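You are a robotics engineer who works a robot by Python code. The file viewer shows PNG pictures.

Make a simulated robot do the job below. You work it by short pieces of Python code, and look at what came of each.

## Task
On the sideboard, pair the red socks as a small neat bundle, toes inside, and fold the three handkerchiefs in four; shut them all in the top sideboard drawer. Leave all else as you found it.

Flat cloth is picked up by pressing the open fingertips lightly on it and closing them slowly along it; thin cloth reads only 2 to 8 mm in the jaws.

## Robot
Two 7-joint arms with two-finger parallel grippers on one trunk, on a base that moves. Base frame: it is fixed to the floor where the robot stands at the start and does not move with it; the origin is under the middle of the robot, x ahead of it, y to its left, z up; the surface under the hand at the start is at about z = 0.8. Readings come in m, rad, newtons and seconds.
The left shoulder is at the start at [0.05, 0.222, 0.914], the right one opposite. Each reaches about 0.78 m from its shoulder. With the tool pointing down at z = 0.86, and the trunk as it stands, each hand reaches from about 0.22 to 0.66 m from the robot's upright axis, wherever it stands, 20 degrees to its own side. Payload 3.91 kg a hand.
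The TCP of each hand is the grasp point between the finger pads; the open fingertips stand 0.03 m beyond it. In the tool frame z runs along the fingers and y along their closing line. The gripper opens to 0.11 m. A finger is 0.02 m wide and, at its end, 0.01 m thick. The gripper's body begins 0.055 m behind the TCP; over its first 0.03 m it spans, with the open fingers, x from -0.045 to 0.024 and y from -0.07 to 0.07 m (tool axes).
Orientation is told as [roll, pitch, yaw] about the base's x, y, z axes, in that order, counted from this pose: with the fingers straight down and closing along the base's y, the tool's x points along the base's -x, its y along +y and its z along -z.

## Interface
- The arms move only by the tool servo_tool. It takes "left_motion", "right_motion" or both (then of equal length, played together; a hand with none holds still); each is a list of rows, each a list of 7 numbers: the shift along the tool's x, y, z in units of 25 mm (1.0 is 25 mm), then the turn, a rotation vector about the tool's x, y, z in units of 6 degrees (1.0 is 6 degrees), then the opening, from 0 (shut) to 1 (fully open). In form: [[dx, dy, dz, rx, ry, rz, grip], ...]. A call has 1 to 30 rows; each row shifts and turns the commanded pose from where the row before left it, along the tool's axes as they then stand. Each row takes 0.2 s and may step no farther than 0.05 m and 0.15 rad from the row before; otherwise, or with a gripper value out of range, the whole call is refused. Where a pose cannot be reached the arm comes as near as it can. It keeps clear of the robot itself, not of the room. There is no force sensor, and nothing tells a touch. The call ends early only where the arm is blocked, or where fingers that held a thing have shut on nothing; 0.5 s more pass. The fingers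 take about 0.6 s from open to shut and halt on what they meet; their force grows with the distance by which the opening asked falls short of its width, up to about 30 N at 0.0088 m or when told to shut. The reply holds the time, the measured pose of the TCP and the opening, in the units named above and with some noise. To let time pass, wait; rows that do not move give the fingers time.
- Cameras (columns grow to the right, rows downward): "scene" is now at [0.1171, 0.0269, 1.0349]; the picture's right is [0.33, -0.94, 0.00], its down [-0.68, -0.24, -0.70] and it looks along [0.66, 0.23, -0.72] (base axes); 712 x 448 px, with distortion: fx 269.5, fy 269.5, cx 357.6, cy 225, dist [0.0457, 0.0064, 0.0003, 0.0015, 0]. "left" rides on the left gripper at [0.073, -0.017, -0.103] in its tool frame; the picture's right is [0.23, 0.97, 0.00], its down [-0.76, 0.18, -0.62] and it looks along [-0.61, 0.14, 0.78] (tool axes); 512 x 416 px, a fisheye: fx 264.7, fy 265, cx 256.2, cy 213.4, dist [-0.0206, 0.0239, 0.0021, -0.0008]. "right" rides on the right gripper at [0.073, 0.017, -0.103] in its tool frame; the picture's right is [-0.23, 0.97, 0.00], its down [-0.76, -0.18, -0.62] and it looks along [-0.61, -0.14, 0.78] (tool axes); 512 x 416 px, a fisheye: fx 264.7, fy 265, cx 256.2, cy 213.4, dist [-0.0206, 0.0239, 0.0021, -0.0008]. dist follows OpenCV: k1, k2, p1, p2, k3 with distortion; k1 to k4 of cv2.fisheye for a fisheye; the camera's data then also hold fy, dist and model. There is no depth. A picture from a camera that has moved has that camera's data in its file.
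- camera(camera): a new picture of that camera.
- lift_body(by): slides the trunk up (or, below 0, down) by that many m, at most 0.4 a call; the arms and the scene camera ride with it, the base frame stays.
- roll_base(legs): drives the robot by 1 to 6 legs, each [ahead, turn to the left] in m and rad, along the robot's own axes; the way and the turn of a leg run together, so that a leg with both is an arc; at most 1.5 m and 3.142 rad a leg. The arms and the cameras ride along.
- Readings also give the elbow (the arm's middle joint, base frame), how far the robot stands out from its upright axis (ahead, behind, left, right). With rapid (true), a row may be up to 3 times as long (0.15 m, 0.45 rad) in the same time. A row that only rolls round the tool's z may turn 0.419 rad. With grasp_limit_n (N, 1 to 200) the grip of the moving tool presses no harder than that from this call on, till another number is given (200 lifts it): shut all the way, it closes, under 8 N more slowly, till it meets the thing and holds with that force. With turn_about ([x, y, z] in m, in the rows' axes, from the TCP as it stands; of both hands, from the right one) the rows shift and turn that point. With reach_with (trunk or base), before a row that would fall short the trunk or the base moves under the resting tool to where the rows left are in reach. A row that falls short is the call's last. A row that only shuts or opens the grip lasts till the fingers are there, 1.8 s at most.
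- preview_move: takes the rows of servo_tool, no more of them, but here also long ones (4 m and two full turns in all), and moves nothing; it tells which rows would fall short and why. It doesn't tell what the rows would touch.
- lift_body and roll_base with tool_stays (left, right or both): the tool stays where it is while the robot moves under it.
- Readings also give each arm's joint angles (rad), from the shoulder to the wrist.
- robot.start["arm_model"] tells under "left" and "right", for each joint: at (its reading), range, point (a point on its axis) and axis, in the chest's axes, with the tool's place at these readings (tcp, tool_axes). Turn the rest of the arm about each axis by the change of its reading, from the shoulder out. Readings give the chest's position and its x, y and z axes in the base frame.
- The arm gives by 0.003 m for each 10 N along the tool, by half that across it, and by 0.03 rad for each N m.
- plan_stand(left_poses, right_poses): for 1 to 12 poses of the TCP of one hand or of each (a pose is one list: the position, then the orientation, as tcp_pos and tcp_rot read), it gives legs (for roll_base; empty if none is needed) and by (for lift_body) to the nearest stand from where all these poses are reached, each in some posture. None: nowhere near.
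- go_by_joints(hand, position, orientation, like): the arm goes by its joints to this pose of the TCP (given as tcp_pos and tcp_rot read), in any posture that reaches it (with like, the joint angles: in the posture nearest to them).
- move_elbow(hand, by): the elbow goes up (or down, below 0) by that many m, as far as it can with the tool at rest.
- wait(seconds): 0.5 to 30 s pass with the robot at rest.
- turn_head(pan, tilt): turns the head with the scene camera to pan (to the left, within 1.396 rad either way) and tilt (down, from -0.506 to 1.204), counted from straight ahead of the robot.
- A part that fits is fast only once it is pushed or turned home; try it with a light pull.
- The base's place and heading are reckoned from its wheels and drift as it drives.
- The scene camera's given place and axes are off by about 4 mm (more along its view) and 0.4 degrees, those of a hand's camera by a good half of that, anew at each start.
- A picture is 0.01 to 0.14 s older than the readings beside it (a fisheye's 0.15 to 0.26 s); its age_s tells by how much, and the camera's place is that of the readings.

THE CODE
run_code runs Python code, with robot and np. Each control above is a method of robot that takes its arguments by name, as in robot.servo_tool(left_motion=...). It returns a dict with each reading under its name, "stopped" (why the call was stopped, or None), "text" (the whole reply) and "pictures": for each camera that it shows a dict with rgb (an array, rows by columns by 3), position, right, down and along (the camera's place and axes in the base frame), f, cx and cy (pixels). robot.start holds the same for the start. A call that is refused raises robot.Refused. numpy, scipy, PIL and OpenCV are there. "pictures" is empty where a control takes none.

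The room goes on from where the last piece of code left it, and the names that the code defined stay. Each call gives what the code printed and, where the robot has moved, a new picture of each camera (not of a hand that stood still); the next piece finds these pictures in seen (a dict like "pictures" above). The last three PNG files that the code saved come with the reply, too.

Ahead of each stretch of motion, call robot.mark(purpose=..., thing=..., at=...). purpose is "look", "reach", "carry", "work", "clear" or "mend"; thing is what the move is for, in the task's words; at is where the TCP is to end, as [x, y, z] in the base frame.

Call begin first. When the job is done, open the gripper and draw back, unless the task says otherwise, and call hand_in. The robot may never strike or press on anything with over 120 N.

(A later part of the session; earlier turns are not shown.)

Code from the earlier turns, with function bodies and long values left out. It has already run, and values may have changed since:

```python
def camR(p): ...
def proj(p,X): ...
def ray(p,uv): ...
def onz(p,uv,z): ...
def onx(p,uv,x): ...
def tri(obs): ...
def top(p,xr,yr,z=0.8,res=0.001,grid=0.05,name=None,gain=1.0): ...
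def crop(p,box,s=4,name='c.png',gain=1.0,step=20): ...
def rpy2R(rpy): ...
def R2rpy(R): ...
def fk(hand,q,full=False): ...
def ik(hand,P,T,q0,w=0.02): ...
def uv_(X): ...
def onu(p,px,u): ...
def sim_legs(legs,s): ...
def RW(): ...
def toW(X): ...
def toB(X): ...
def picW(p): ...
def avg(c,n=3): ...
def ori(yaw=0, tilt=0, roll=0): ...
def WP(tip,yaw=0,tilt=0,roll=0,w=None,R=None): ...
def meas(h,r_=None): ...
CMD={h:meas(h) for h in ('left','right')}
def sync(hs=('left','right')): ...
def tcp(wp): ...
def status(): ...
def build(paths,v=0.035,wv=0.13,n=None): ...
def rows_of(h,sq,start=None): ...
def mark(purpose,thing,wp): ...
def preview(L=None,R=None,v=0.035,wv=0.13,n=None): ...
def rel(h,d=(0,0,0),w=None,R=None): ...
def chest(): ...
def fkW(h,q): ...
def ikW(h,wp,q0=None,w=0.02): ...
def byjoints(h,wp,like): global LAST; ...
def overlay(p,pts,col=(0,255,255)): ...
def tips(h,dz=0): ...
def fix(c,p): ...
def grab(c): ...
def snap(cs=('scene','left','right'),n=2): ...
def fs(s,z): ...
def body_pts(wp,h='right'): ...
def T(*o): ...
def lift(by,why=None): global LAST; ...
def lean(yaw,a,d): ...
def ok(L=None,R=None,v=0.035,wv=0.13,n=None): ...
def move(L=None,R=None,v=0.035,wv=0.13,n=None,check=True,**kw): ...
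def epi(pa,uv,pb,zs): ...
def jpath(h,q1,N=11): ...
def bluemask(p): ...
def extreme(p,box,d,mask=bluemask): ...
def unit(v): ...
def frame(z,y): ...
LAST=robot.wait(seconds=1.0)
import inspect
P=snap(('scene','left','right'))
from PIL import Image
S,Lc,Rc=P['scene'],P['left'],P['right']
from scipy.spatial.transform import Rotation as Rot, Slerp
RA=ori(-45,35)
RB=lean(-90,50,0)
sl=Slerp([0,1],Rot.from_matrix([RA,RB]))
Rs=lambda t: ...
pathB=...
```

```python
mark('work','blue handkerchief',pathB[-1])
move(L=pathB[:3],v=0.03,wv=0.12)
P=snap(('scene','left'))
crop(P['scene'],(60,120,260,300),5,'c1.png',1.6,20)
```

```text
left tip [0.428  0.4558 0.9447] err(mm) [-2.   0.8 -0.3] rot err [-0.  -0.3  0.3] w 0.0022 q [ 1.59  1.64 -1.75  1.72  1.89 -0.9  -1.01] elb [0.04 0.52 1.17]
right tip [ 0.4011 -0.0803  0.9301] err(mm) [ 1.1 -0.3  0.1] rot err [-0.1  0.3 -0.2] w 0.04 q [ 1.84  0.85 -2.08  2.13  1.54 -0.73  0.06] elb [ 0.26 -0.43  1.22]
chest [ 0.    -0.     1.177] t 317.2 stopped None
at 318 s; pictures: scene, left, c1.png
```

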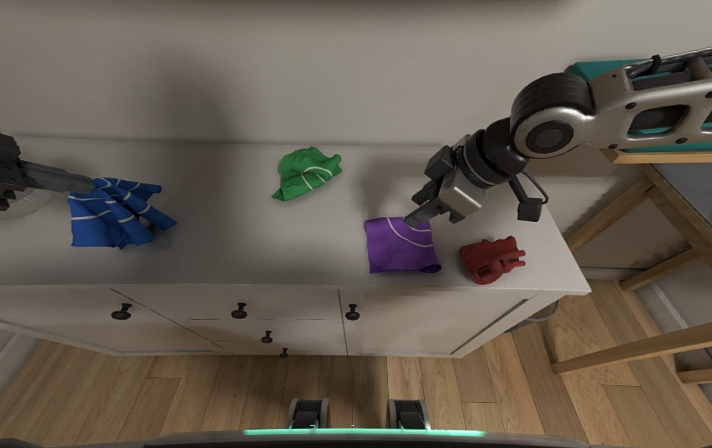

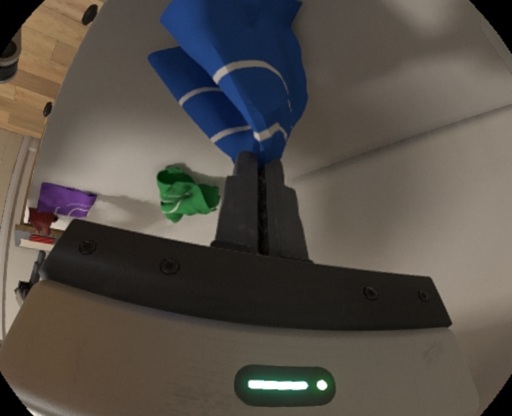

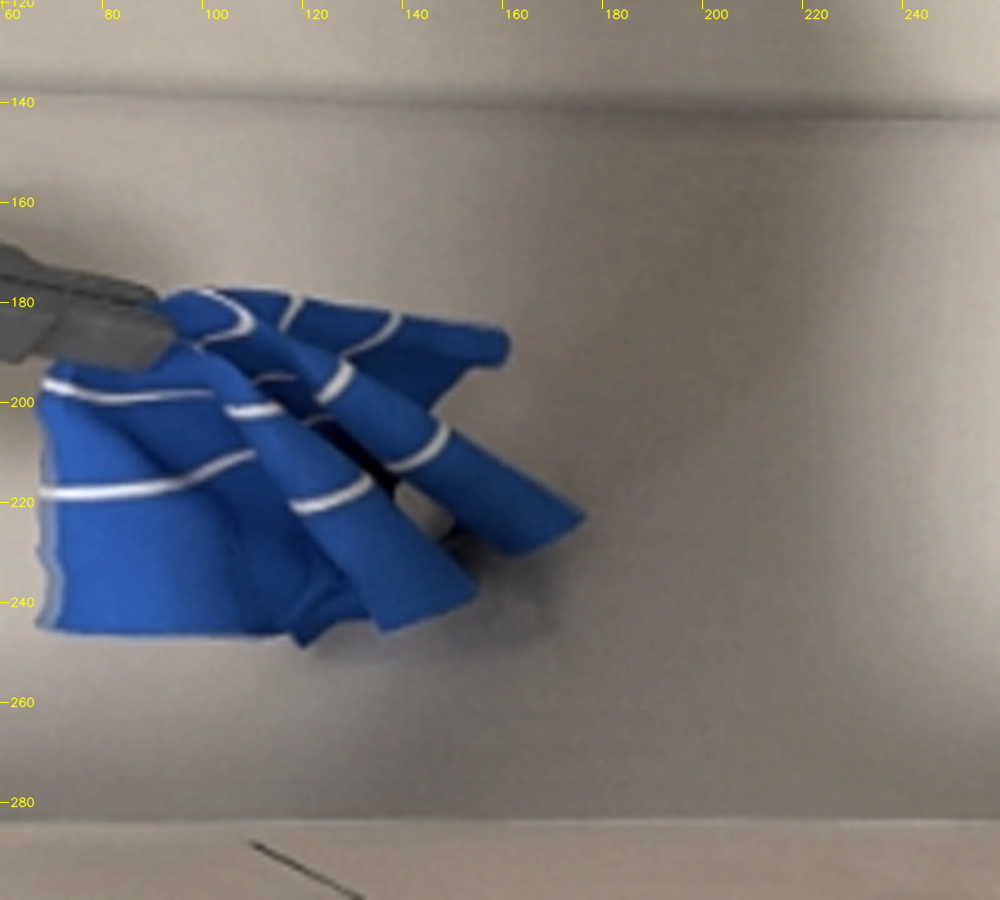

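```python
S,Lc=P['scene'],P['left']
tipL=meas('left')['tip']
def onsphere(p,uv,c,r):
    o,d=p['position'],ray(p,[uv])[0] if np.ndim(ray(p,[uv]))==2 else ray(p,uv)
    d=d/np.linalg.norm(d); b=d@(o-c); disc=b*b-((o-c)@(o-c)-r*r)
    if disc<0: return [o-b*d]
    return [o+(-b-np.sqrt(disc))*d,o+(-b+np.sqrt(disc))*d]
try:
    for n,uv in dict(A=(69,244),B=(148,242),C=(173,226),D=(161,188)).items():
        print(n,[ (x-tipL).round(3) for x in onsphere(S,uv,tipL,0.129)])
except Exception as e: print('err',e, ray(S,[(69,244)]))
def clothR(u,g,ang,hand):
    # fingers = g turned by ang toward u (left) or toward -u (right); camera on the outer side
    u=unit(np.array(u,float)); g=unit(np.array(g,float)); a=np.radians(ang)
    v=u if hand=='left' else -u
    z=np.cos(a)*g+np.sin(a)*v
    x=np.sin(a)*g-np.cos(a)*v
    return np.column_stack([x,np.cross(z,x),z])
print(np.abs(clothR((0,-1,0),(0,0,-1),35,'left')-ori(-90,35)).max(), np.abs(clothR((0,-1,0),(0,0,-1),35,'right')-ori(90,35)).max())
def ug(yawu,a):
    u=np.array([np.cos(np.radians(yawu)),np.sin(np.radians(yawu)),0]); t=np.array([u[1],-u[0],0])  # trailing side
    return u, np.cos(np.radians(a))*np.array([0,0,-1.])+np.sin(np.radians(a))*t
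print(ug(-180,45))
def pair(c,yawu,aL,aR,tl=15,tr=45,d=0.112):
    u,gL=ug(yawu,aL); _,gR=ug(yawu,aR); c=np.array(c,float)
    return WP(c-d*u,R=clothR(u,gL,tl,'left'),w=0), WP(c,R=clothR(u,gR,tr,'right'),w=0)
qL=np.array(LAST['left_joint angles']); qR=np.array(LAST['right_joint angles'])
print([ (j['range']) for j in robot.start['arm_model']['right']['joints']] if 'joints' in robot.start['arm_model']['right'] else robot.start['arm_model']['right'].keys())
for args in [((0.39,0.15,0.96),-115,0,0),((0.37,0.20,0.94),-150,-10,25),((0.36,0.21,0.915),-175,-15,45),((0.335,0.11,0.885),-180,-10,45),((0.318,0.02,0.835),-180,0,50)]:
    a,b=pair(*args)
    ra=ikW('left',a,qL); rb=ikW('right',b,qR)
    print(args,'\n  L',ra,'\n  R',rb)
```

```text
A [array([-0.118, -0.052,  0.01 ]), array([-0.058,  0.07 , -0.091])]
B [array([-0.071, -0.09 , -0.059]), array([-0.035, -0.035, -0.119])]
C [array([-0.021, -0.097, -0.083]), array([-0.012, -0.087, -0.095])]
D [array([-0.013, -0.128,  0.013]), array([ 0.086, -0.021, -0.094])]
1.6653345369377348e-16 1.6653345369377348e-16
(array([-1.0000000e+00, -1.2246468e-16,  0.0000000e+00]), array([-8.65956056e-17,  7.07106781e-01, -7.07106781e-01]))
dict_keys(['at', 'range', 'point', 'axis', 'slides', 'tcp', 'tool_axes'])
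((0.39, 0.15, 0.96), -115, 0, 0) 
  L (array([ 1.705982  ,  0.97404059, -1.76812134,  1.66388841,  1.89673376,
       -1.42525105, -1.38119561]), np.float64(1.3098899862306544e-05), np.float64(0.0001113347531144122)) 
  R (array([ 1.5179075 ,  0.2725073 , -1.72966123,  1.96046214,  0.89163888,
       -0.82122846,  0.84851097]), np.float64(2.5137899886049368e-05), np.float64(0.00027264775399094677))
((0.37, 0.2, 0.94), -150, -10, 25) 
  L (array([ 1.60979125,  0.8912893 , -1.71972921,  1.45979656,  1.92395816,
       -1.43956446, -2.13809492]), np.float64(2.8536597493772228e-05), np.float64(0.00021504146535761048)) 
  R (array([ 1.17028444,  0.07081882, -1.57917038,  1.91602708,  0.44955696,
       -1.1639245 ,  1.6306052 ]), np.float64(3.0898212445017756e-05), np.float64(0.00036575343581485205))
((0.36, 0.21, 0.915), -175, -15, 45) 
  L (array([ 1.52849722,  0.74449347, -1.69327286,  1.33303626,  1.94143057,
       -1.47948513, -2.56664756]), np.float64(4.128640272060829e-05), np.float64(0.00029248864303536387)) 
  R (array([ 0.80348373, -0.01624144, -1.54927286,  1.87632397, -0.09919588,
       -1.31213154,  2.07831755]), np.float64(3.54090758338195e-05), np.float64(0.00044491319576401607))
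((0.335, 0.11, 0.885), -180, -10, 45) 
  L (array([ 1.50817153,  0.49655775, -1.74997361,  1.40721069,  1.86643351,
       -1.39687779, -2.33092718]), np.float64(3.684908592264773e-05), np.float64(0.0002610765479059287)) 
  R (array([ 0.63321086,  0.27686466, -1.5824076 ,  2.15730503, -0.30170189,
       -1.36351903,  2.10925671]), np.float64(3.9848364239349486e-05), np.float64(0.0004719129230018236))
((0.318, 0.02, 0.835), -180, 0, 50) 
  L (array([ 1.44854016,  0.1384575 , -1.83831218,  1.21783846,  1.78623399,
       -1.39385281, -2.12196179]), np.float64(4.876041359937167e-05), np.float64(0.00030026103048861133)) 
  R (array([ 0.9288706 ,  0.55708973, -2.08779241,  2.23996326,  2.5874608 ,
        1.25523288, -0.45227272]), np.float64(4.319621600244315e-05), np.float64(0.0004375294252317344))
at 318 s; pictures: none, as the robot has not moved
```

```python
print(np.round(robot.start['arm_model']['right']['range'],2)); print(np.round(robot.start['arm_model']['left']['range'],2))
seq=[((0.395,0.15,0.96),-115,0,0),((0.37,0.20,0.945),-150,-10,25),((0.365,0.21,0.915),-175,-15,45),((0.34,0.11,0.885),-180,-10,45),((0.318,0.02,0.835),-180,0,50)]
Ls=[pair(*a)[0] for a in seq]; Rs_=[pair(*a)[1] for a in seq]
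L0=WP((0.44,0.25,0.995),-115,30,w=0); R0=WP((0.365,0.07,0.965),65,55,w=0.06)
print(ok(L=[L0]+Ls,R=[R0]+Rs_))
qL=np.array(LAST['left_joint angles']); qR=np.array(LAST['right_joint angles'])
for a,b in zip([L0]+Ls,[R0]+Rs_):
    qL,e1,_=ikW('left',a,qL); qR,e2,_=ikW('right',b,qR); print(qL.round(2),qR.round(2),round(e1,4),round(e2,4), (b['tip']-0.22*b['R'][:,2]).round(2))
```

```text
[[-1.15  2.97]
 [-0.4   2.57]
 [-2.57  2.57]
 [ 0.03  2.51]
 [-2.86  2.86]
 [-2.01  2.01]
 [-3.    3.  ]]
[[-1.15  2.97]
 [-0.4   2.57]
 [-2.57  2.57]
 [ 0.03  2.51]
 [-2.86  2.86]
 [-2.01  2.01]
 [-3.    3.  ]]
True
[ 1.66  0.98 -1.67  1.48  2.14 -1.53 -1.55] [ 1.27  0.66 -1.62  2.28  0.61 -0.77  0.81] 0.0 0.0 [ 0.29 -0.09  1.09]
[ 1.68  0.96 -1.73  1.64  1.89 -1.44 -1.39] [ 1.4   0.29 -1.61  1.94  0.89 -0.91  0.73] 0.0 0.0 [0.33 0.01 1.12]
[ 1.59  0.89 -1.68  1.46  1.91 -1.46 -2.13] [ 1.05  0.06 -1.47  1.92  0.42 -1.23  1.5 ] 0.0 0.0 [0.27 0.07 1.09]
[ 1.51  0.73 -1.66  1.3   1.92 -1.5  -2.57] [ 0.74 -0.02 -1.49  1.87 -0.12 -1.29  2.  ] 0.0 0.0 [0.22 0.09 1.03]
[ 1.48  0.49 -1.71  1.38  1.84 -1.42 -2.34] [ 0.63  0.28 -1.56  2.15 -0.29 -1.35  2.09] 0.0 0.0 [ 0.18 -0.    1.  ]
[ 1.43  0.14 -1.8   1.22  1.75 -1.42 -2.12] [ 0.5   0.67 -1.64  2.24 -0.58 -1.05  2.34] 0.0 0.0 [ 0.16 -0.1   0.93]
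at 318 s; pictures: scene
```

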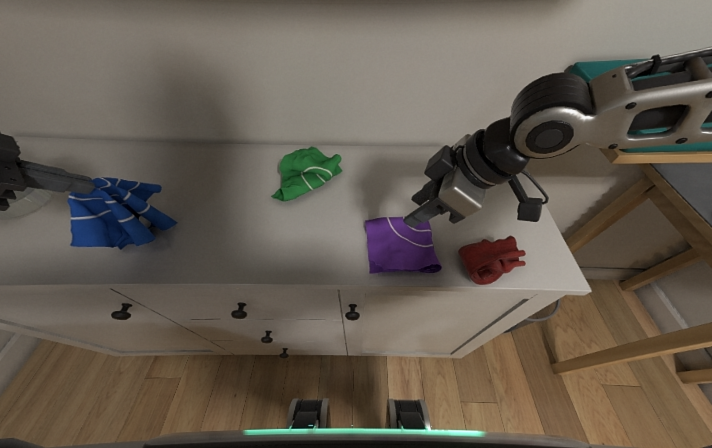

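```python
mark('mend','blue handkerchief',R0)
Lm=WP((0.44,0.39,0.995),-80,32,w=0)
Rm=WP((0.38,-0.02,0.955),68,42,w=0.05)
R0=WP((0.36,0.06,0.965),65,55,w=0.06)
move(L=[Lm,L0],R=[Rm,R0],v=0.03,wv=0.12)
robot.wait(seconds=0.5)
P=snap()
for c in P:
    im=Image.fromarray(P[c]['rgb'].astype(np.uint8)); 
crop(P['scene'],(170,120,370,280),5,'c1.png',1.6,20)
crop(P['right'],(130,20,390,280),4,'c2.png',1.6,20)
crop(P['left'],(130,0,390,220),4,'c3.png',1.6,20)
```

```text
Traceback (most recent call last):
  File "code115", line 2, in <module>
    Lm=WP((0.44,0.39,0.995),-80,32,w=0)
  File "code13", line 8, in WP
    return dict(tip=np.array(tip,float),R=ori(yaw,tilt,roll) if R is None else R,w=w)
                                          ~~~^^^^^^^^^^^^^^^
  File "code13", line 6, in ori
    return (Rot.from_euler('z',D(yaw))*Rot.from_euler('y',-D(tilt))*Rot.from_euler('x',D(roll))).as_matrix()@R0
           ~~~~~~~~~~~~~~~~~~~~~~~~~~~~~~~~~~~~~~~~~~~~~~~~~~~~~~~~~~~~~~~~~~~~~~~~~~~~~~~~~~~~~~~~~~~~~~~~~^~~
ValueError: matmul: Input operand 1 does not have enough dimensions (has 0, gufunc core with signature (n?,k),(k,m?)->(n?,m?) requires 1)
at 318 s; pictures: none, as the robot has not moved
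```

```python
R0=np.diag([-1.,1.,-1.])
print(np.abs(ori(-90,35)-clothR((0,-1,0),(0,0,-1),35,'left')).max())
import types
used={}
def names(co):
    s=set(co.co_names)
    for k in co.co_consts:
        if isinstance(k,types.CodeType): s|=names(k)
    return s
G=globals()
for k,v in list(G.items()):
    if isinstance(v,types.FunctionType) and v.__globals__ is G:
        for nme in names(v.__code__):
            if nme in G and not isinstance(G[nme],(types.FunctionType,types.ModuleType,type)): used.setdefault(nme,[]).append(k)
for k,v in used.items(): print(k,type(G[k]).__name__,v)
status()
```

```text
1.6653345369377348e-16
R0 ndarray ['rpy2R', 'R2rpy', 'ori']
AM dict ['fk', 'ik']
phi float ['uv_', 'onu']
WH float ['RW']
WO ndarray ['toW', 'toB']
robot Robot ['grab', 'mark', 'preview', 'byjoints', 'lift', 'ok', '_move']
D ufunc ['ori', 'rows_of', 'lean']
LAST dict ['meas', 'status', 'chest', 'ikW', 'byjoints', 'lift', '_move', 'jpath']
CMD dict ['sync', 'status', 'build', 'rows_of', 'rel', 'byjoints', 'lift', '_move']
heel ndarray ['fs']
sl Slerp ['Rs']
left tip [0.428  0.4558 0.9447] err(mm) [-2.   0.8 -0.3] rot err [-0.  -0.3  0.3] w 0.0022 q [ 1.59  1.64 -1.75  1.72  1.89 -0.9  -1.01] elb [0.04 0.52 1.17]
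right tip [ 0.4011 -0.0803  0.9301] err(mm) [ 1.1 -0.3  0.1] rot err [-0.1  0.3 -0.2] w 0.04 q [ 1.84  0.85 -2.08  2.13  1.54 -0.73  0.06] elb [ 0.26 -0.43  1.22]
chest [ 0.    -0.     1.177] t 317.2 stopped None
at 318 s; pictures: none, as the robot has not moved
```

```python
wLm=WP((0.44,0.39,0.995),-80,32,w=0); wL1=WP((0.44,0.25,0.995),-115,30,w=0)
wRm=WP((0.38,-0.02,0.955),68,42,w=0.05); wR1=WP((0.36,0.06,0.965),65,55,w=0.06)
mark('mend','blue handkerchief',wR1)
move(L=[wLm,wL1],R=[wRm,wR1],v=0.03,wv=0.12)
P=snap()
crop(P['scene'],(170,120,370,280),5,'c1.png',1.6,20)
crop(P['right'],(130,20,390,280),4,'c2.png',1.6,20)
crop(P['left'],(130,0,390,220),4,'c3.png',1.6,20)
```

```text
left tip [0.4396 0.2508 0.9941] err(mm) [-0.4  0.8 -0.9] rot err [-0.2  0.1  0.5] w 0.0022 q [ 1.69  0.98 -1.71  1.48  2.17 -1.52 -1.55] elb [0.22 0.46 1.19]
right tip [0.3609 0.06   0.9653] err(mm) [0.9 0.  0.3] rot err [ 0.   0.1 -0.1] w 0.0608 q [ 1.42  0.68 -1.76  2.32  0.55 -0.7   0.95] elb [ 0.3  -0.39  1.13]
chest [ 0.    -0.     1.176] t 321.3 stopped None
at 322 s; pictures: scene, right, left, c1.png, c2.png, c3.png
```

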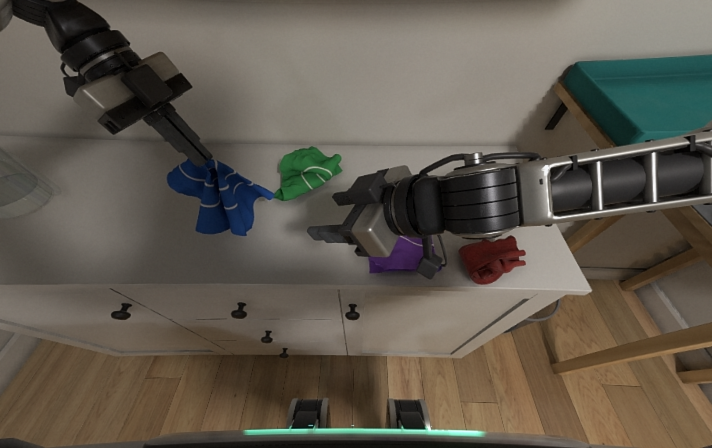

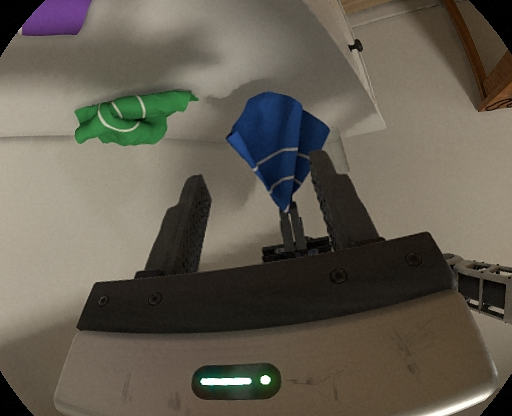

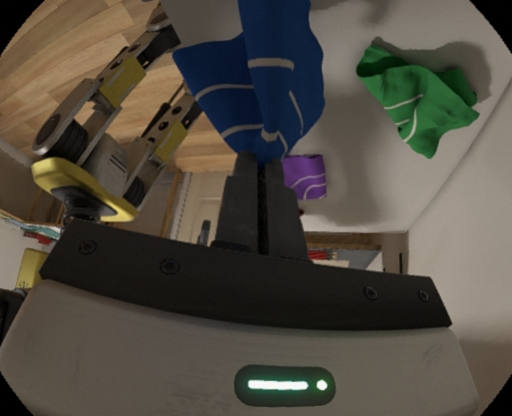

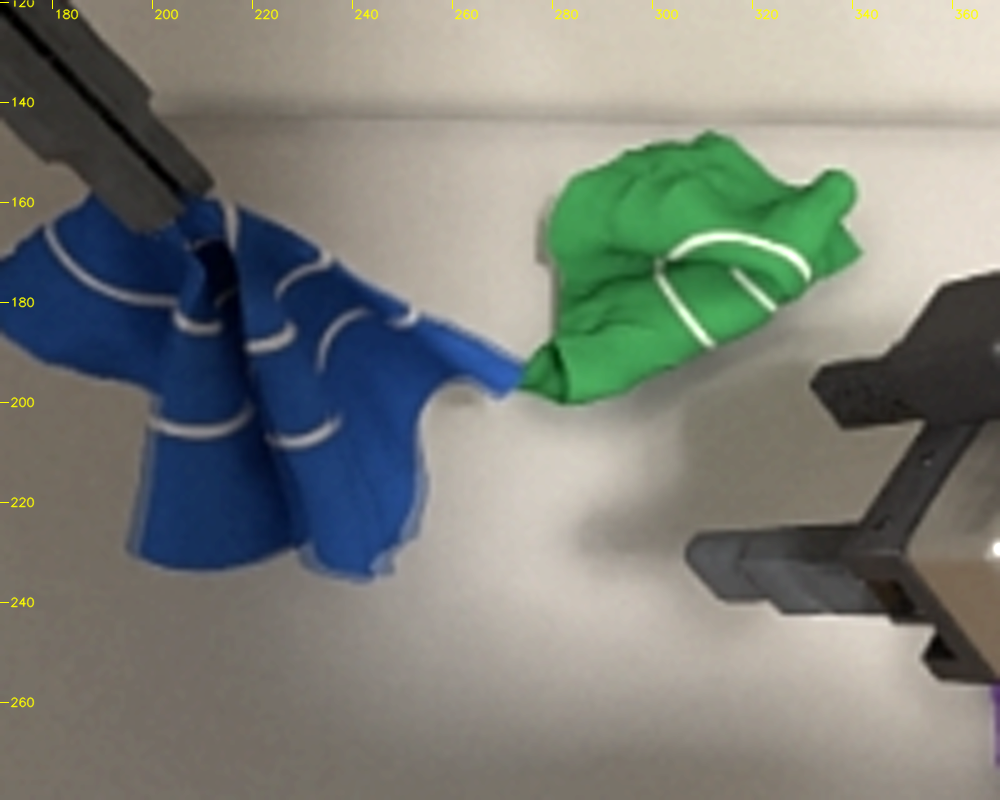

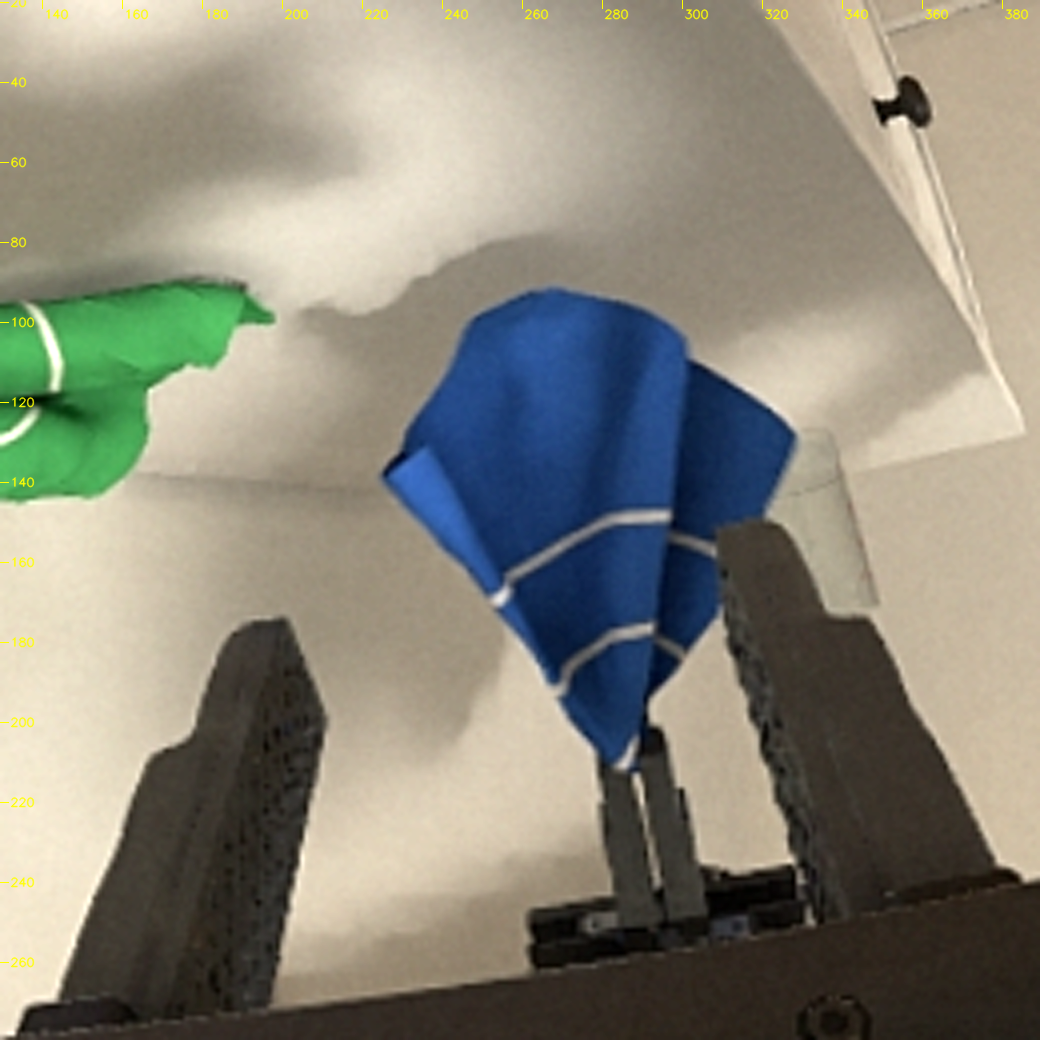

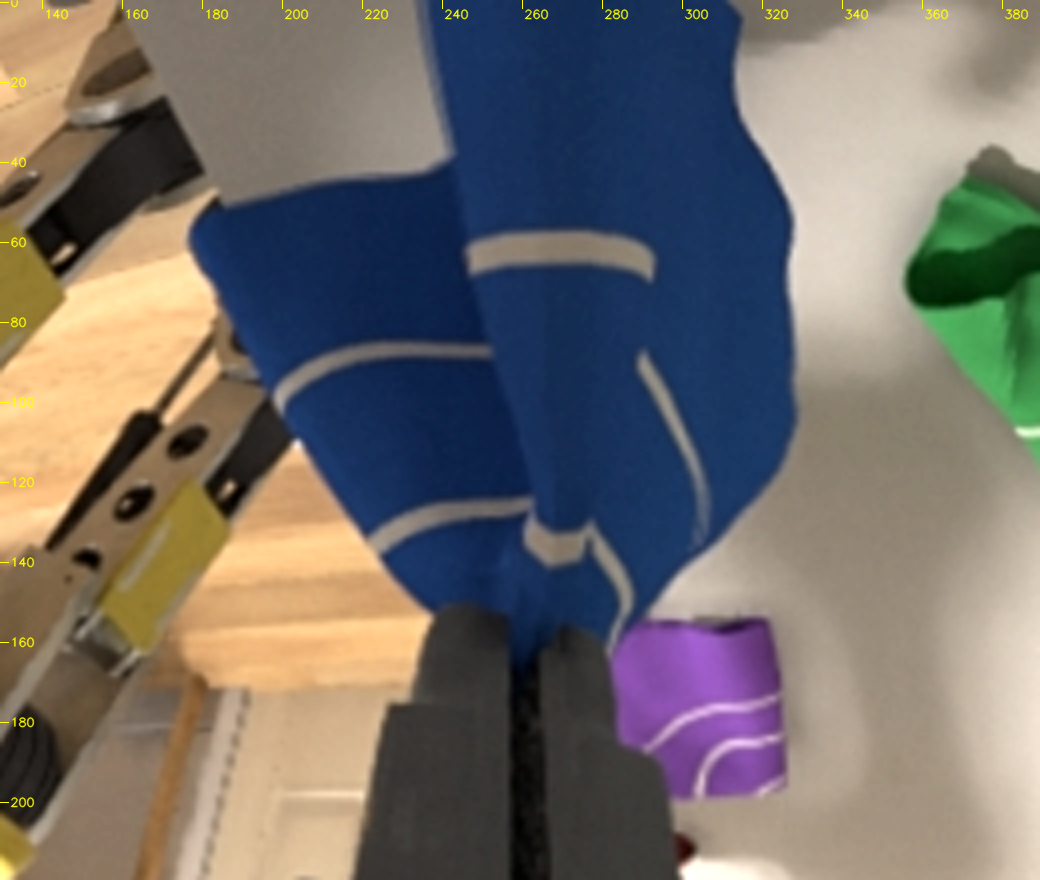

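```python
P=snap(n=1)
S,Lc,Rc=P['scene'],P['left'],P['right']
crop(S,(195,150,285,240),11,'c1.png',1.8,10)
crop(Rc,(215,80,340,220),7,'c2.png',1.6,10)
tipL=meas('left')['tip']
for nme,a_,b_ in [('D end a',(273,196),(225.5,138)),('D end b',(269.5,199),(236,131.5)),('D ring3',(251.5,182.5),(254,169.5)),('D ring2',(235,171),(269,192)),('C ring3',(224,207),(296,148)),('C ring2',(220,188),(292,177)),('B end',(208,233),(328,128))]:
    print(nme,end=' '); T((S,a_),(Rc,b_))
```

```text
D end a [0.4561 0.1697 0.9012] [0.003 0.003]
D end b [0.4484 0.1771 0.8971] [0. 0.]
D ring3 [0.4457 0.1954 0.9432] [0. 0.]
D ring2 [0.4415 0.212  0.9727] [0.0006 0.0006]
C ring3 [0.4052 0.2382 0.924 ] [0.0001 0.0001]
C ring2 [0.4166 0.2339 0.959 ] [0.0002 0.0002]
B end [0.364  0.2594 0.9052] [0.0002 0.0002]
at 323 s; pictures: c1.png, c2.png
```

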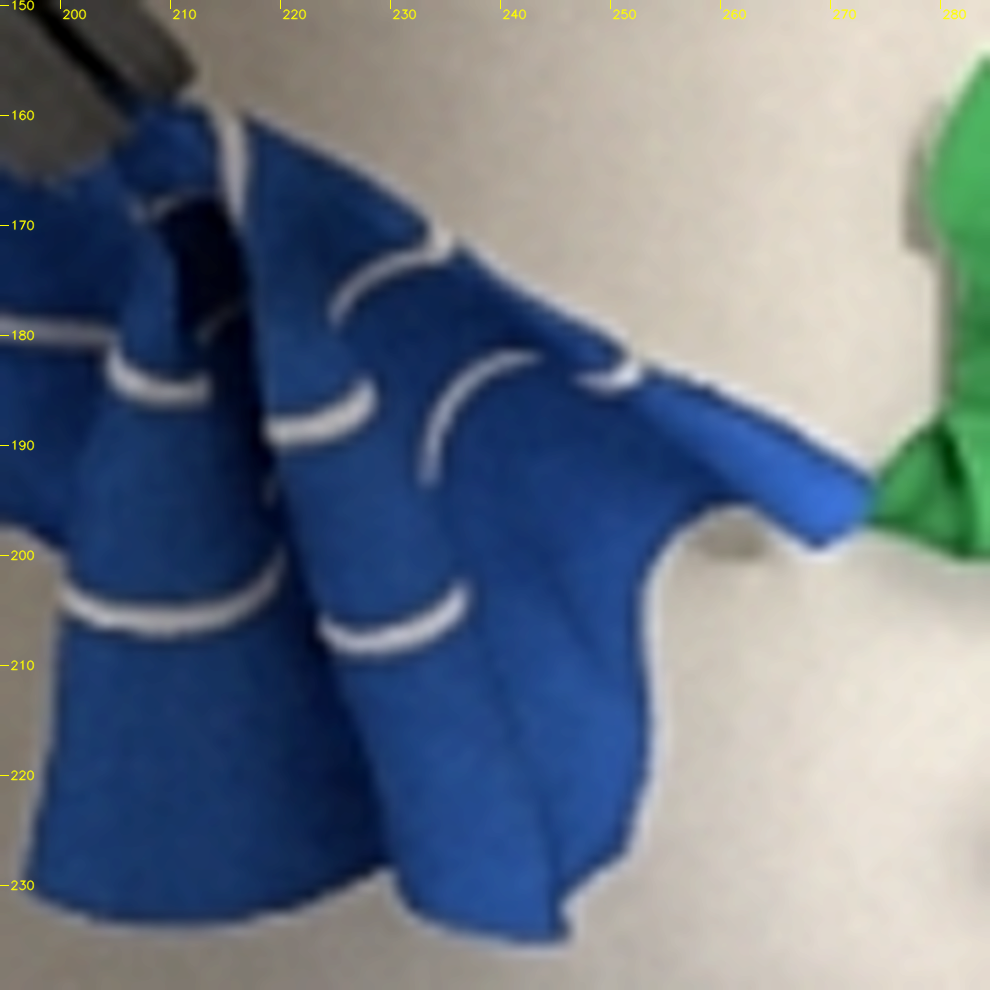

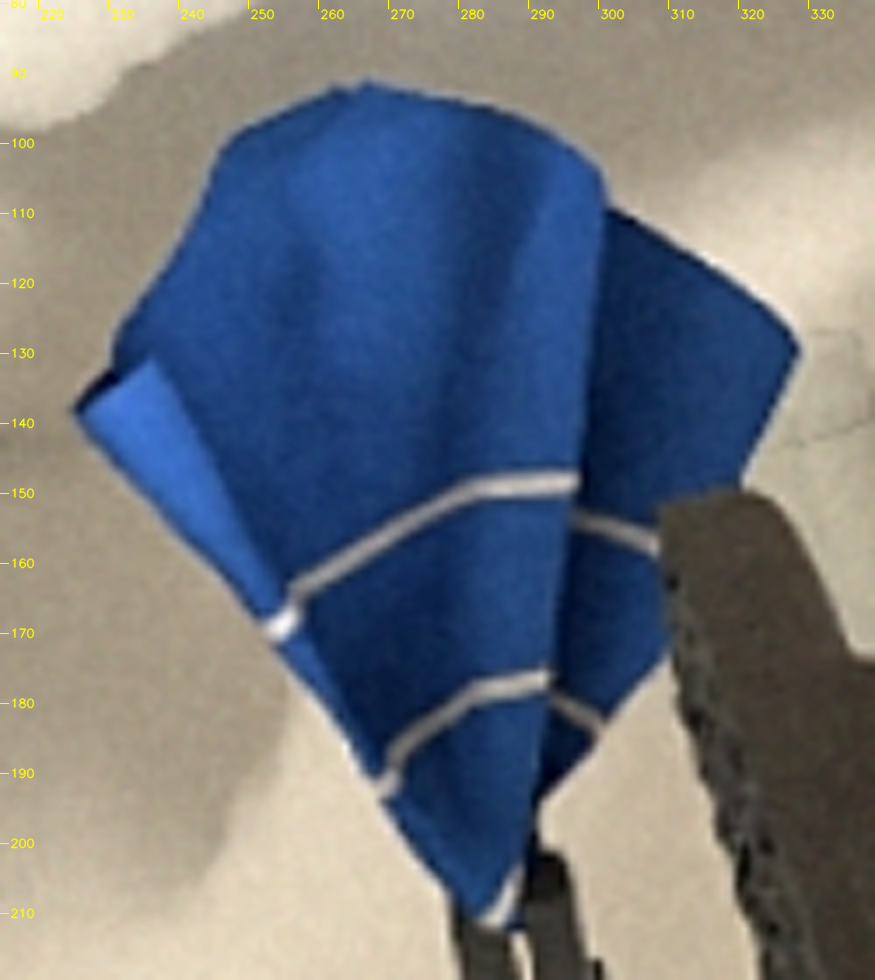

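```python
def dense(pts,n=12):
    pts=np.array(pts,float); out=[]
    for a_,b_ in zip(pts[:-1],pts[1:]):
        for t_ in np.linspace(0,1,n,endpoint=False): out.append(a_+t_*(b_-a_))
    return np.array(out+[pts[-1]])
def match(pa,uvs,pb,curve):
    cv=dense(curve); db=ray(pb,cv); db/=np.linalg.norm(db,axis=1)[:,None]; ob=pb['position']; oa=pa['position']; res=[]
    for uv_1 in uvs:
        da=ray(pa,[uv_1])[0]; da/=np.linalg.norm(da)
        nn=np.cross(da,db); dist=((ob-oa)@nn.T)/np.linalg.norm(nn,axis=1)
        idx=[i for i in range(len(cv)-1) if dist[i]*dist[i+1]<=0] or [int(np.argmin(abs(dist)))]
        row=[]
        for i in idx:
            t_=np.linalg.lstsq(np.column_stack([da,-db[i]]),ob-oa,rcond=None)[0]
            row.append((oa+t_[0]*da,cv[i],dist[i]))
        res.append(row)
    return res
cen=np.array([0.438,0.245,0.999])
ed=[(269,199),(265,197),(261,195.5),(256,198),(253.5,203),(253,210),(253.5,220),(251,227),(245,231),(246,235),(236,234),(230,229)]
for u_,row in zip(ed,match(S,ed,Rc,[(225,138),(231,132),(231,127),(240,113),(247,99),(262,92),(267,91.5),(285,95),(296,101),(301,108)])):
    print(u_,[(x.round(3).tolist(),round(np.linalg.norm(x-cen),3),c_.round(0).tolist()) for x,c_,d_ in row])
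ed=[(248,183.5),(242,182),(237,184),(234,189),(233,194),(236,204),(228,208)]
for u_,row in zip(ed,match(S,ed,Rc,[(254,169),(257,164),(280,150),(297,148)])):
    print('ring3',u_,[(x.round(3).tolist(),round(np.linalg.norm(x-cen),3),c_.round(0).tolist(),round(d_,4)) for x,c_,d_ in row])
print(Rc['position'])
```

```text
(269, 199) [([0.457, 0.183, 0.887], np.float64(0.129), [231.0, 127.0])]
(265, 197) [([0.465, 0.193, 0.884], np.float64(0.129), [231.0, 127.0])]
(261, 195.5) [([0.472, 0.204, 0.88], np.float64(0.131), [231.0, 127.0])]
(256, 198) [([0.474, 0.217, 0.869], np.float64(0.137), [234.0, 122.0])]
(253.5, 203) [([0.47, 0.225, 0.859], np.float64(0.145), [239.0, 114.0])]
(253, 210) [([0.461, 0.227, 0.847], np.float64(0.154), [244.0, 105.0])]
(253.5, 220) [([0.439, 0.222, 0.842], np.float64(0.158), [254.0, 96.0])]
(251, 227) [([0.42, 0.222, 0.844], np.float64(0.157), [267.0, 92.0])]
(245, 231) [([0.404, 0.227, 0.853], np.float64(0.151), [280.0, 94.0])]
(246, 235) [([0.381, 0.211, 0.874], np.float64(0.141), [296.0, 101.0])]
(236, 234) [([0.389, 0.235, 0.865], np.float64(0.143), [296.0, 101.0])]
(230, 229) [([0.419, 0.265, 0.837], np.float64(0.164), [282.0, 94.0])]
ring3 (248, 183.5) [([0.447, 0.203, 0.939], np.float64(0.074), [256.0, 166.0], np.float64(0.0004))]
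ring3 (242, 182) [([0.454, 0.217, 0.935], np.float64(0.071), [256.0, 165.0], np.float64(0.0006))]
ring3 (237, 184) [([0.453, 0.227, 0.931], np.float64(0.072), [259.0, 163.0], np.float64(0.0028))]
ring3 (234, 189) [([0.444, 0.231, 0.927], np.float64(0.073), [267.0, 158.0], np.float64(0.0016))]
ring3 (233, 194) [([0.435, 0.231, 0.925], np.float64(0.076), [272.0, 155.0], np.float64(0.002))]
ring3 (236, 204) [([0.411, 0.219, 0.926], np.float64(0.082), [286.0, 149.0], np.float64(0.0001))]
ring3 (228, 208) [([0.402, 0.23, 0.925], np.float64(0.083), [296.0, 148.0], np.float64(0.0006))]
[ 0.28086031 -0.06890337  0.97979496]
at 323 s; pictures: none, as the robot has not moved
```

```python
dD=unit(np.array([0.12,-0.46,-0.88])); eD=unit(np.array([0.44,0.82,-0.37])); eD=unit(eD-(eD@dD)*dD)
Dend=np.array([0.452,0.173,0.899])
def gripD(ang,rollfrac=1.0):
    Rg=clothR(dD,eD,ang,'right'); return Rg
qR=np.array(LAST['right_joint angles'])
for ang in (0,10,20):
    Rg=gripD(ang); tp=Dend-0.011*dD+0.018*eD
    q_=qR.copy()
    sl2=Slerp([0,1],Rot.from_matrix([CMD['right']['R'],Rg]))
    for t_ in (0.25,0.5,0.75,1):
        q_,e1,e2=ikW('right',WP(CMD['right']['tip']+t_*(tp-CMD['right']['tip']),R=sl2([t_]).as_matrix()[0]),q_)
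        print(ang,t_,q_.round(2))
    print(Rg.round(2).T, 'cam',(tp+Rg@np.array([0.073,0.017,-0.133])).round(3))
```

```text
0 0.25 [ 1.34  0.57 -1.76  2.18  0.41 -0.67  0.93]
0 0.5 [ 1.26  0.46 -1.74  2.01  0.28 -0.61  0.91]
0 0.75 [ 1.19  0.35 -1.73  1.83  0.17 -0.53  0.88]
0 1 [ 1.12  0.24 -1.69  1.63  0.04 -0.43  0.86]
[[ 0.12 -0.46 -0.88]
 [-0.89  0.34 -0.3 ]
 [ 0.44  0.82 -0.37]] cam [0.394 0.056 0.882]
10 0.25 [ 1.29  0.59 -1.74  2.17  0.35 -0.63  0.93]
10 0.5 [ 1.17  0.5  -1.69  2.    0.16 -0.53  0.91]
10 0.75 [ 1.04  0.39 -1.62  1.8  -0.02 -0.39  0.88]
10 1 [ 0.9   0.27 -1.5   1.56 -0.19 -0.22  0.83]
[[ 0.19 -0.31 -0.93]
 [-0.89  0.34 -0.3 ]
 [ 0.41  0.89 -0.21]] cam [0.403 0.058 0.857]
20 0.25 [ 1.24  0.61 -1.72  2.17  0.28 -0.59  0.94]
20 0.5 [ 1.05  0.52 -1.62  1.98  0.05 -0.43  0.91]
20 0.75 [ 0.86  0.4  -1.47  1.74 -0.16 -0.22  0.85]
20 1 [ 0.68  0.23 -1.27  1.44 -0.28  0.06  0.68]
[[ 0.26 -0.15 -0.95]
 [-0.89  0.34 -0.3 ]
 [ 0.37  0.93 -0.05]] cam [0.413 0.064 0.833]
at 323 s; pictures: none, as the robot has not moved
```

```python
Rg=gripD(8); tp=Dend-0.011*dD+0.018*eD
mark('reach','blue handkerchief',WP(tp,R=Rg))
move(R=[WP(tp-0.035*Rg[:,2],R=Rg,w=0.04)],v=0.03,wv=0.12)
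P=snap(n=1); S,Lc,Rc=P['scene'],P['left'],P['right']
crop(S,(195,150,325,250),8,'c1.png',1.8,10)
crop(Rc,(150,40,370,260),4,'c2.png',1.6,20)
print(proj(Rc,[Dend,tp]).round(1),proj(S,[Dend,tp]).round(1))
```

```text
left tip [0.4395 0.2509 0.9944] err(mm) [-0.5  0.9 -0.6] rot err [-0.2 -0.   0.6] w 0.0022 q [ 1.69  0.99 -1.71  1.48  2.17 -1.52 -1.55] elb [0.22 0.46 1.19]
right tip [0.4448 0.1623 0.9107] err(mm) [0.9 0.1 0.1] rot err [ 0.1 -0.   0.1] w 0.04 q [ 0.95  0.38 -1.56  1.72 -0.16 -0.29  0.85] elb [ 0.29 -0.31  1.01]
chest [-0.    -0.     1.176] t 324.9 stopped None
[[254.  149.7]
 [257.  148.6]] [[271.8 196.9]
 [261.6 193.1]]
at 325 s; pictures: scene, right, c1.png, c2.png
```

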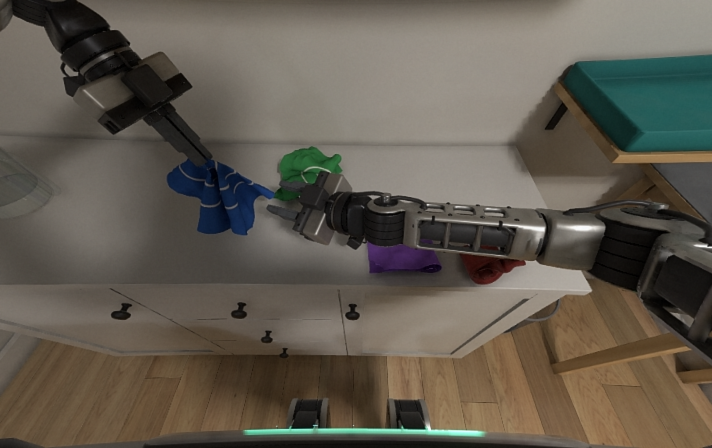

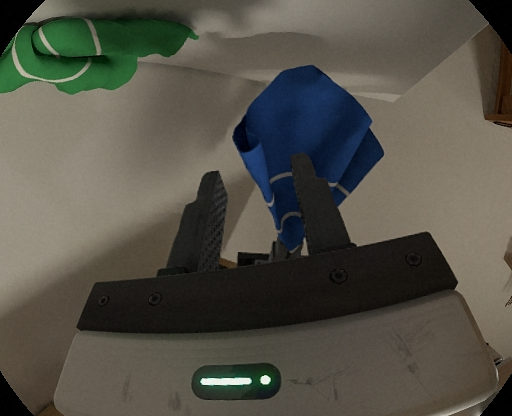

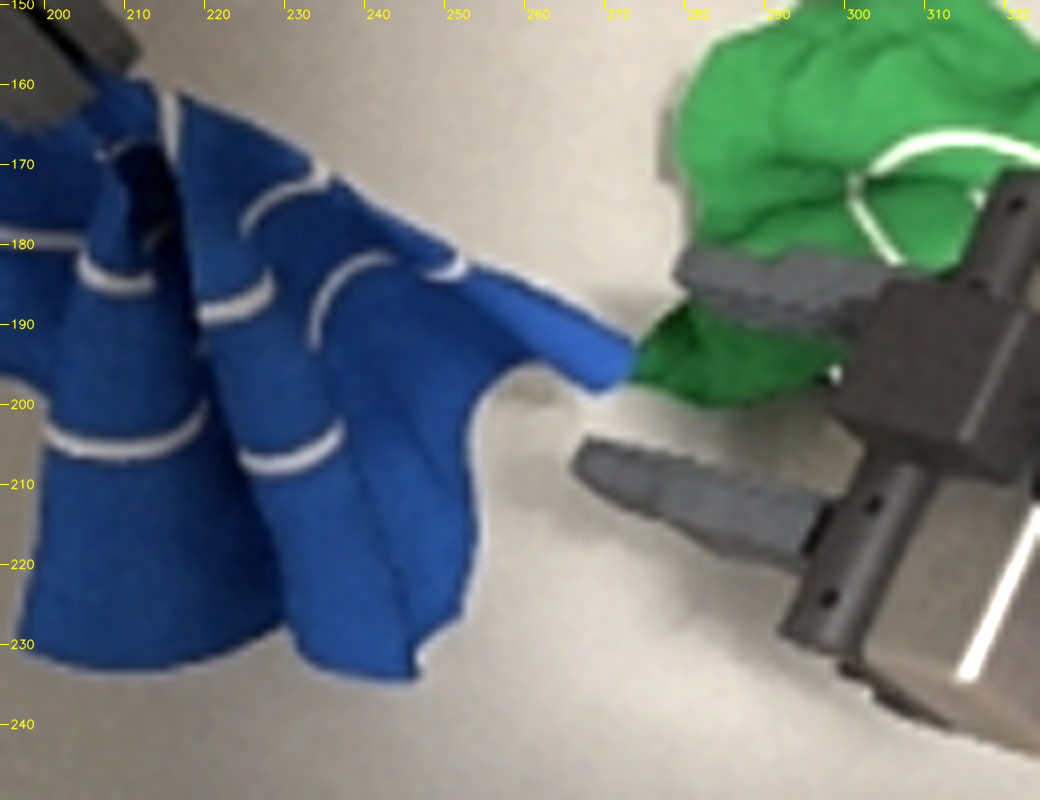

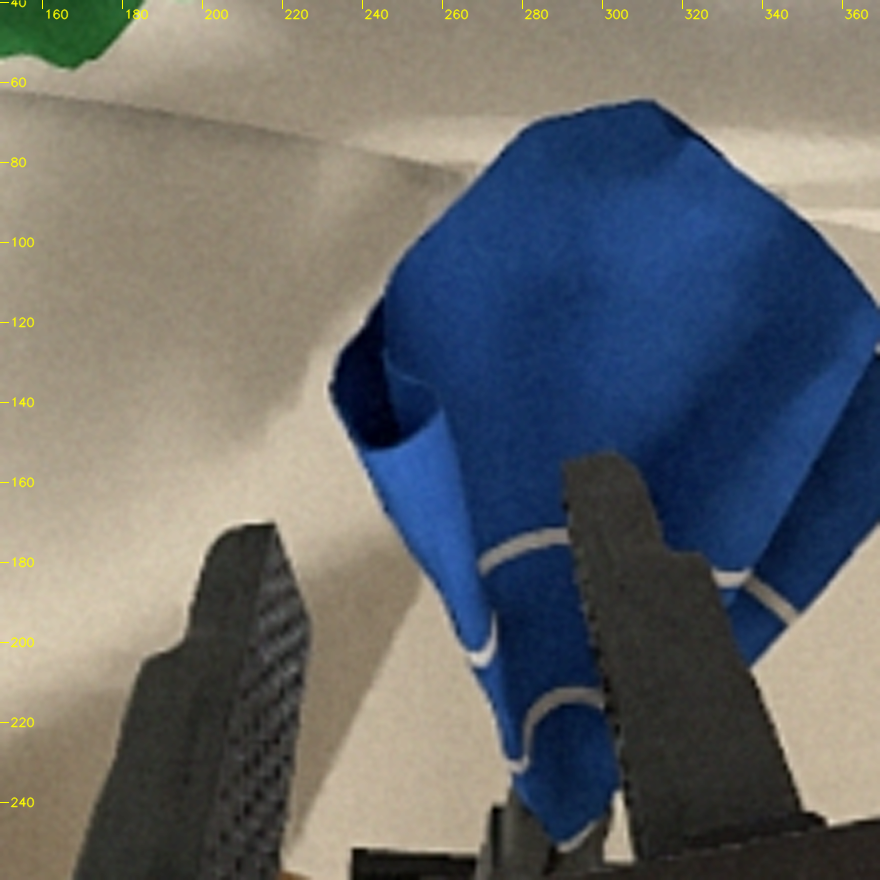

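```python
pa_=T((S,(272.5,197)),(Rc,(246,152))); pb_=T((S,(269,199)),(Rc,(260,142))); pc_=T((S,(273.5,193.5)),(Rc,(233,138)))
for x in (pa_,pb_,pc_):
    x=x[0] if isinstance(x,tuple) else x
    print((Rg.T@(x-tp)).round(4))
```

```text
[0.4541 0.1708 0.8995] [0.0022 0.0022]
[0.4508 0.1791 0.8946] [0.0003 0.0003]
[0.4667 0.1738 0.8934] [0.0007 0.0007]
[ 0.009  -0.0027 -0.0205]
[ 0.0101  0.0044 -0.0135]
[ 0.016  -0.0111 -0.0111]
at 325 s; pictures: none, as the robot has not moved
```

```python
tp2=tp+Rg@np.array([0.0,-0.003,-0.003])
move(R=[WP(tp2,R=Rg,w=0.034)],v=0.02,quiet=True)
move(R=[WP(tp2,R=Rg,w=0.0)])
P=snap(n=1); S,Lc,Rc=P['scene'],P['left'],P['right']
crop(S,(195,150,325,250),8,'c1.png',1.8,10)
crop(Rc,(150,40,370,260),4,'c2.png',1.6,20)
```

```text
left tip [0.4394 0.251  0.9942] err(mm) [-0.6  1.  -0.8] rot err [-0.2  0.1  0.5] w 0.0022 q [ 1.69  0.99 -1.71  1.48  2.17 -1.52 -1.55] elb [0.22 0.46 1.19]
right tip [0.461  0.1893 0.9036] err(mm) [ 1.   0.2 -0.1] rot err [ 0.1  0.  -0. ] w 0.0025 q [ 0.95  0.28 -1.55  1.58 -0.15 -0.26  0.85] elb [ 0.29 -0.28  1.01]
chest [ 0.    -0.     1.176] t 326.4 stopped None
at 327 s; pictures: scene, right, c1.png, c2.png
```

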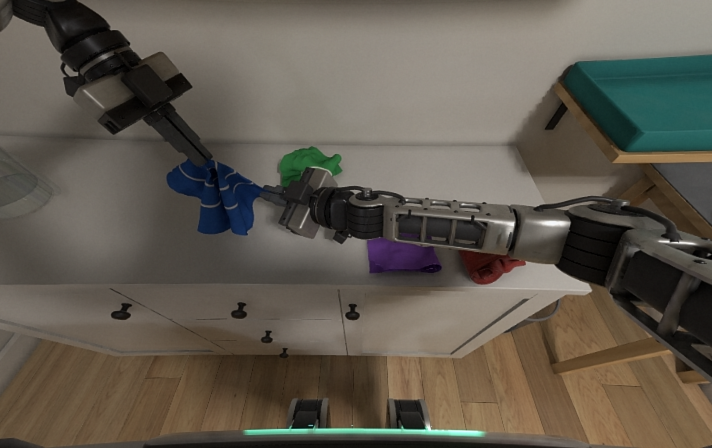

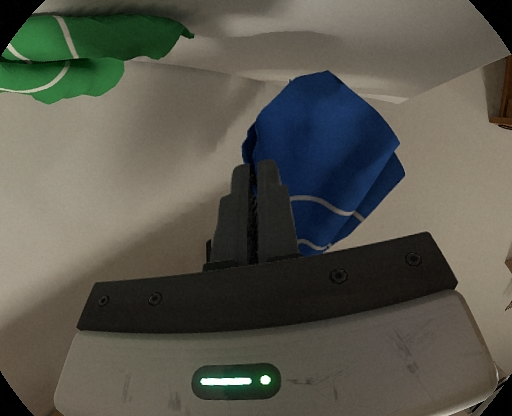

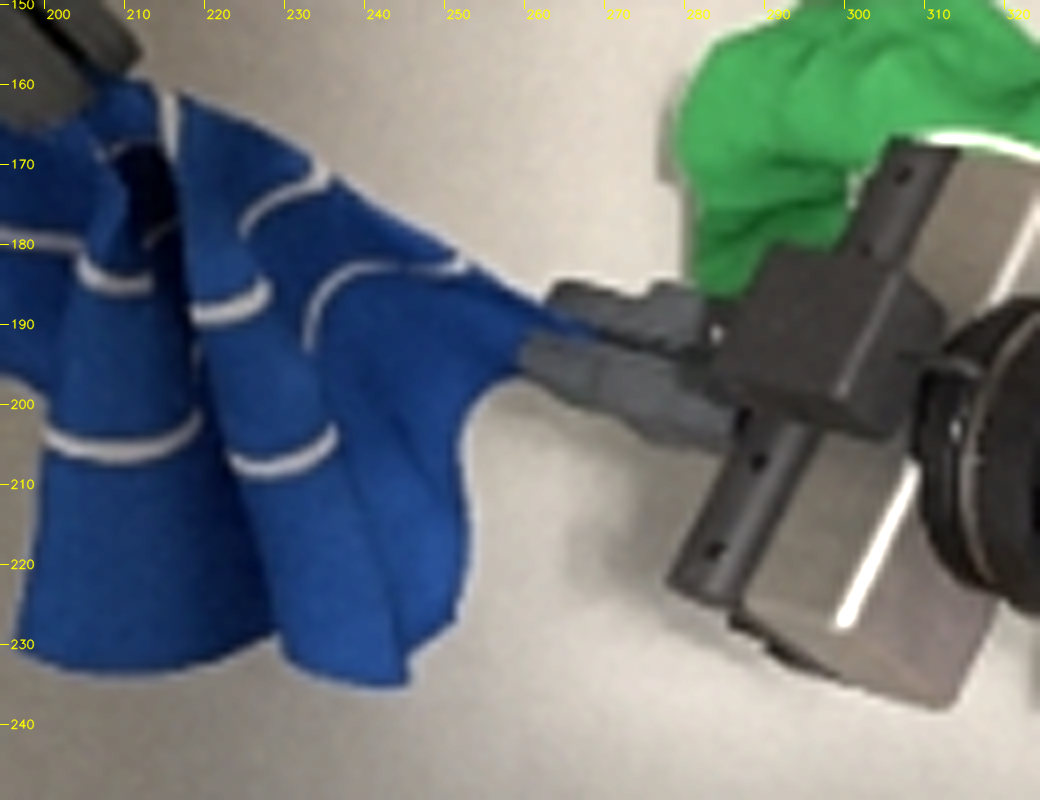

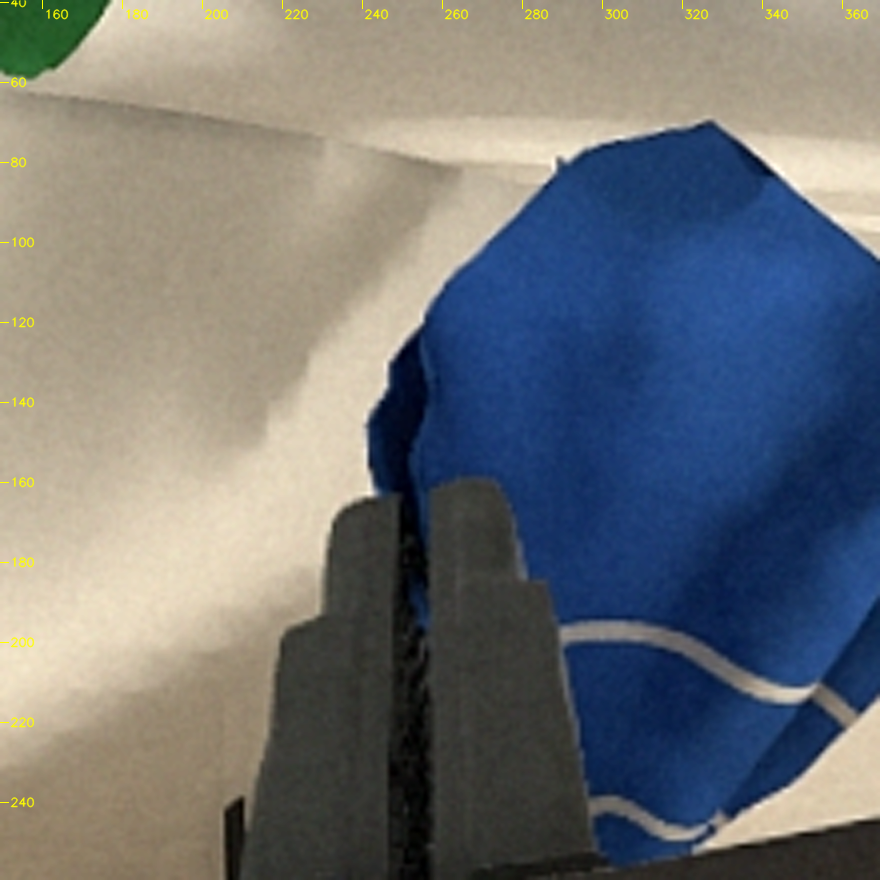

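```python
def pair2(cL,yawu,dip,yawL,tl,tr,aL=0,aR=0,d=0.111):
    cL=np.array(cL,float); u0,_=ug(yawu,0); dp=np.radians(dip)
    u=np.cos(dp)*u0+np.sin(dp)*np.array([0,0,-1.]); g0=-np.sin(dp)*u0+np.cos(dp)*np.array([0,0,-1.])
    t_=np.array([u0[1],-u0[0],0]); gR=np.cos(np.radians(aR))*g0+np.sin(np.radians(aR))*t_
    uL,gL=ug(yawL,aL)
    return WP(cL,R=clothR(uL,gL,tl,'left'),w=0), WP(cL+d*u+0.013*gR,R=clothR(u,gR,tr,'right'),w=0)
seq=[((0.44,0.25,0.99),-95,35,-130,28,12,0,0),((0.44,0.245,0.97),-130,8,-158,22,16,0,10),((0.445,0.235,0.955),-172,0,-188,18,18,-10,30),
     ((0.44,0.19,0.925),-180,0,-190,18,18,-8,38),((0.436,0.11,0.90),-180,0,-190,18,18,-4,42),((0.43,0.025,0.845),-180,0,-190,18,18,0,48)]
Ls=[pair2(*a)[0] for a in seq]; Rs_=[pair2(*a)[1] for a in seq]
qL=np.array(LAST['left_joint angles']); qR=np.array(LAST['right_joint angles'])
for a,b in zip(Ls,Rs_):
    qL,e1,_=ikW('left',a,qL); qR,e2,_=ikW('right',b,qR); print(qL.round(2),qR.round(2),round(e1,4),round(e2,4), b['tip'].round(3),(b['tip']-0.22*b['R'][:,2]).round(2))
print(ok(L=Ls,R=Rs_))
```

```text
[ 1.68  0.89 -1.72  1.4   2.13 -1.63 -1.78] [ 1.1   0.23 -1.35  1.57  1.3  -0.86 -0.26] 0.0 0.0 [0.433 0.167 0.916] [0.42 0.01 1.07]
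[ 1.68  0.77 -1.75  1.4   1.98 -1.7  -2.15] [ 1.24  0.05 -1.37  1.73  1.1  -1.37  0.77] 0.0 0.0 [0.369 0.164 0.942] [0.34 0.07 1.14]
[ 1.63  0.74 -1.71  1.4   1.93 -1.68 -2.68] [ 1.01 -0.13 -1.3   1.75  0.72 -1.45  1.62] 0.0 0.0 [0.334 0.226 0.944] [0.28 0.11 1.12]
[ 1.58  0.63 -1.73  1.42  1.89 -1.61 -2.59] [ 0.85  0.02 -1.34  1.92  0.51 -1.35  1.78] 0.0 0.0 [0.329 0.198 0.915] [0.26 0.07 1.08]
[ 1.55  0.41 -1.76  1.37  1.85 -1.56 -2.41] [ 0.74  0.35 -1.33  2.16  0.48 -1.19  1.75] 0.0 0.0 [0.325 0.119 0.89 ] [ 0.26 -0.02  1.05]
[ 1.44  0.11 -1.81  1.15  1.79 -1.5  -2.32] [ 0.58  0.73 -1.35  2.22  0.44 -0.76  1.67] 0.0 0.0 [0.319 0.035 0.836] [ 0.25 -0.12  0.98]
True
at 327 s; pictures: scene
```

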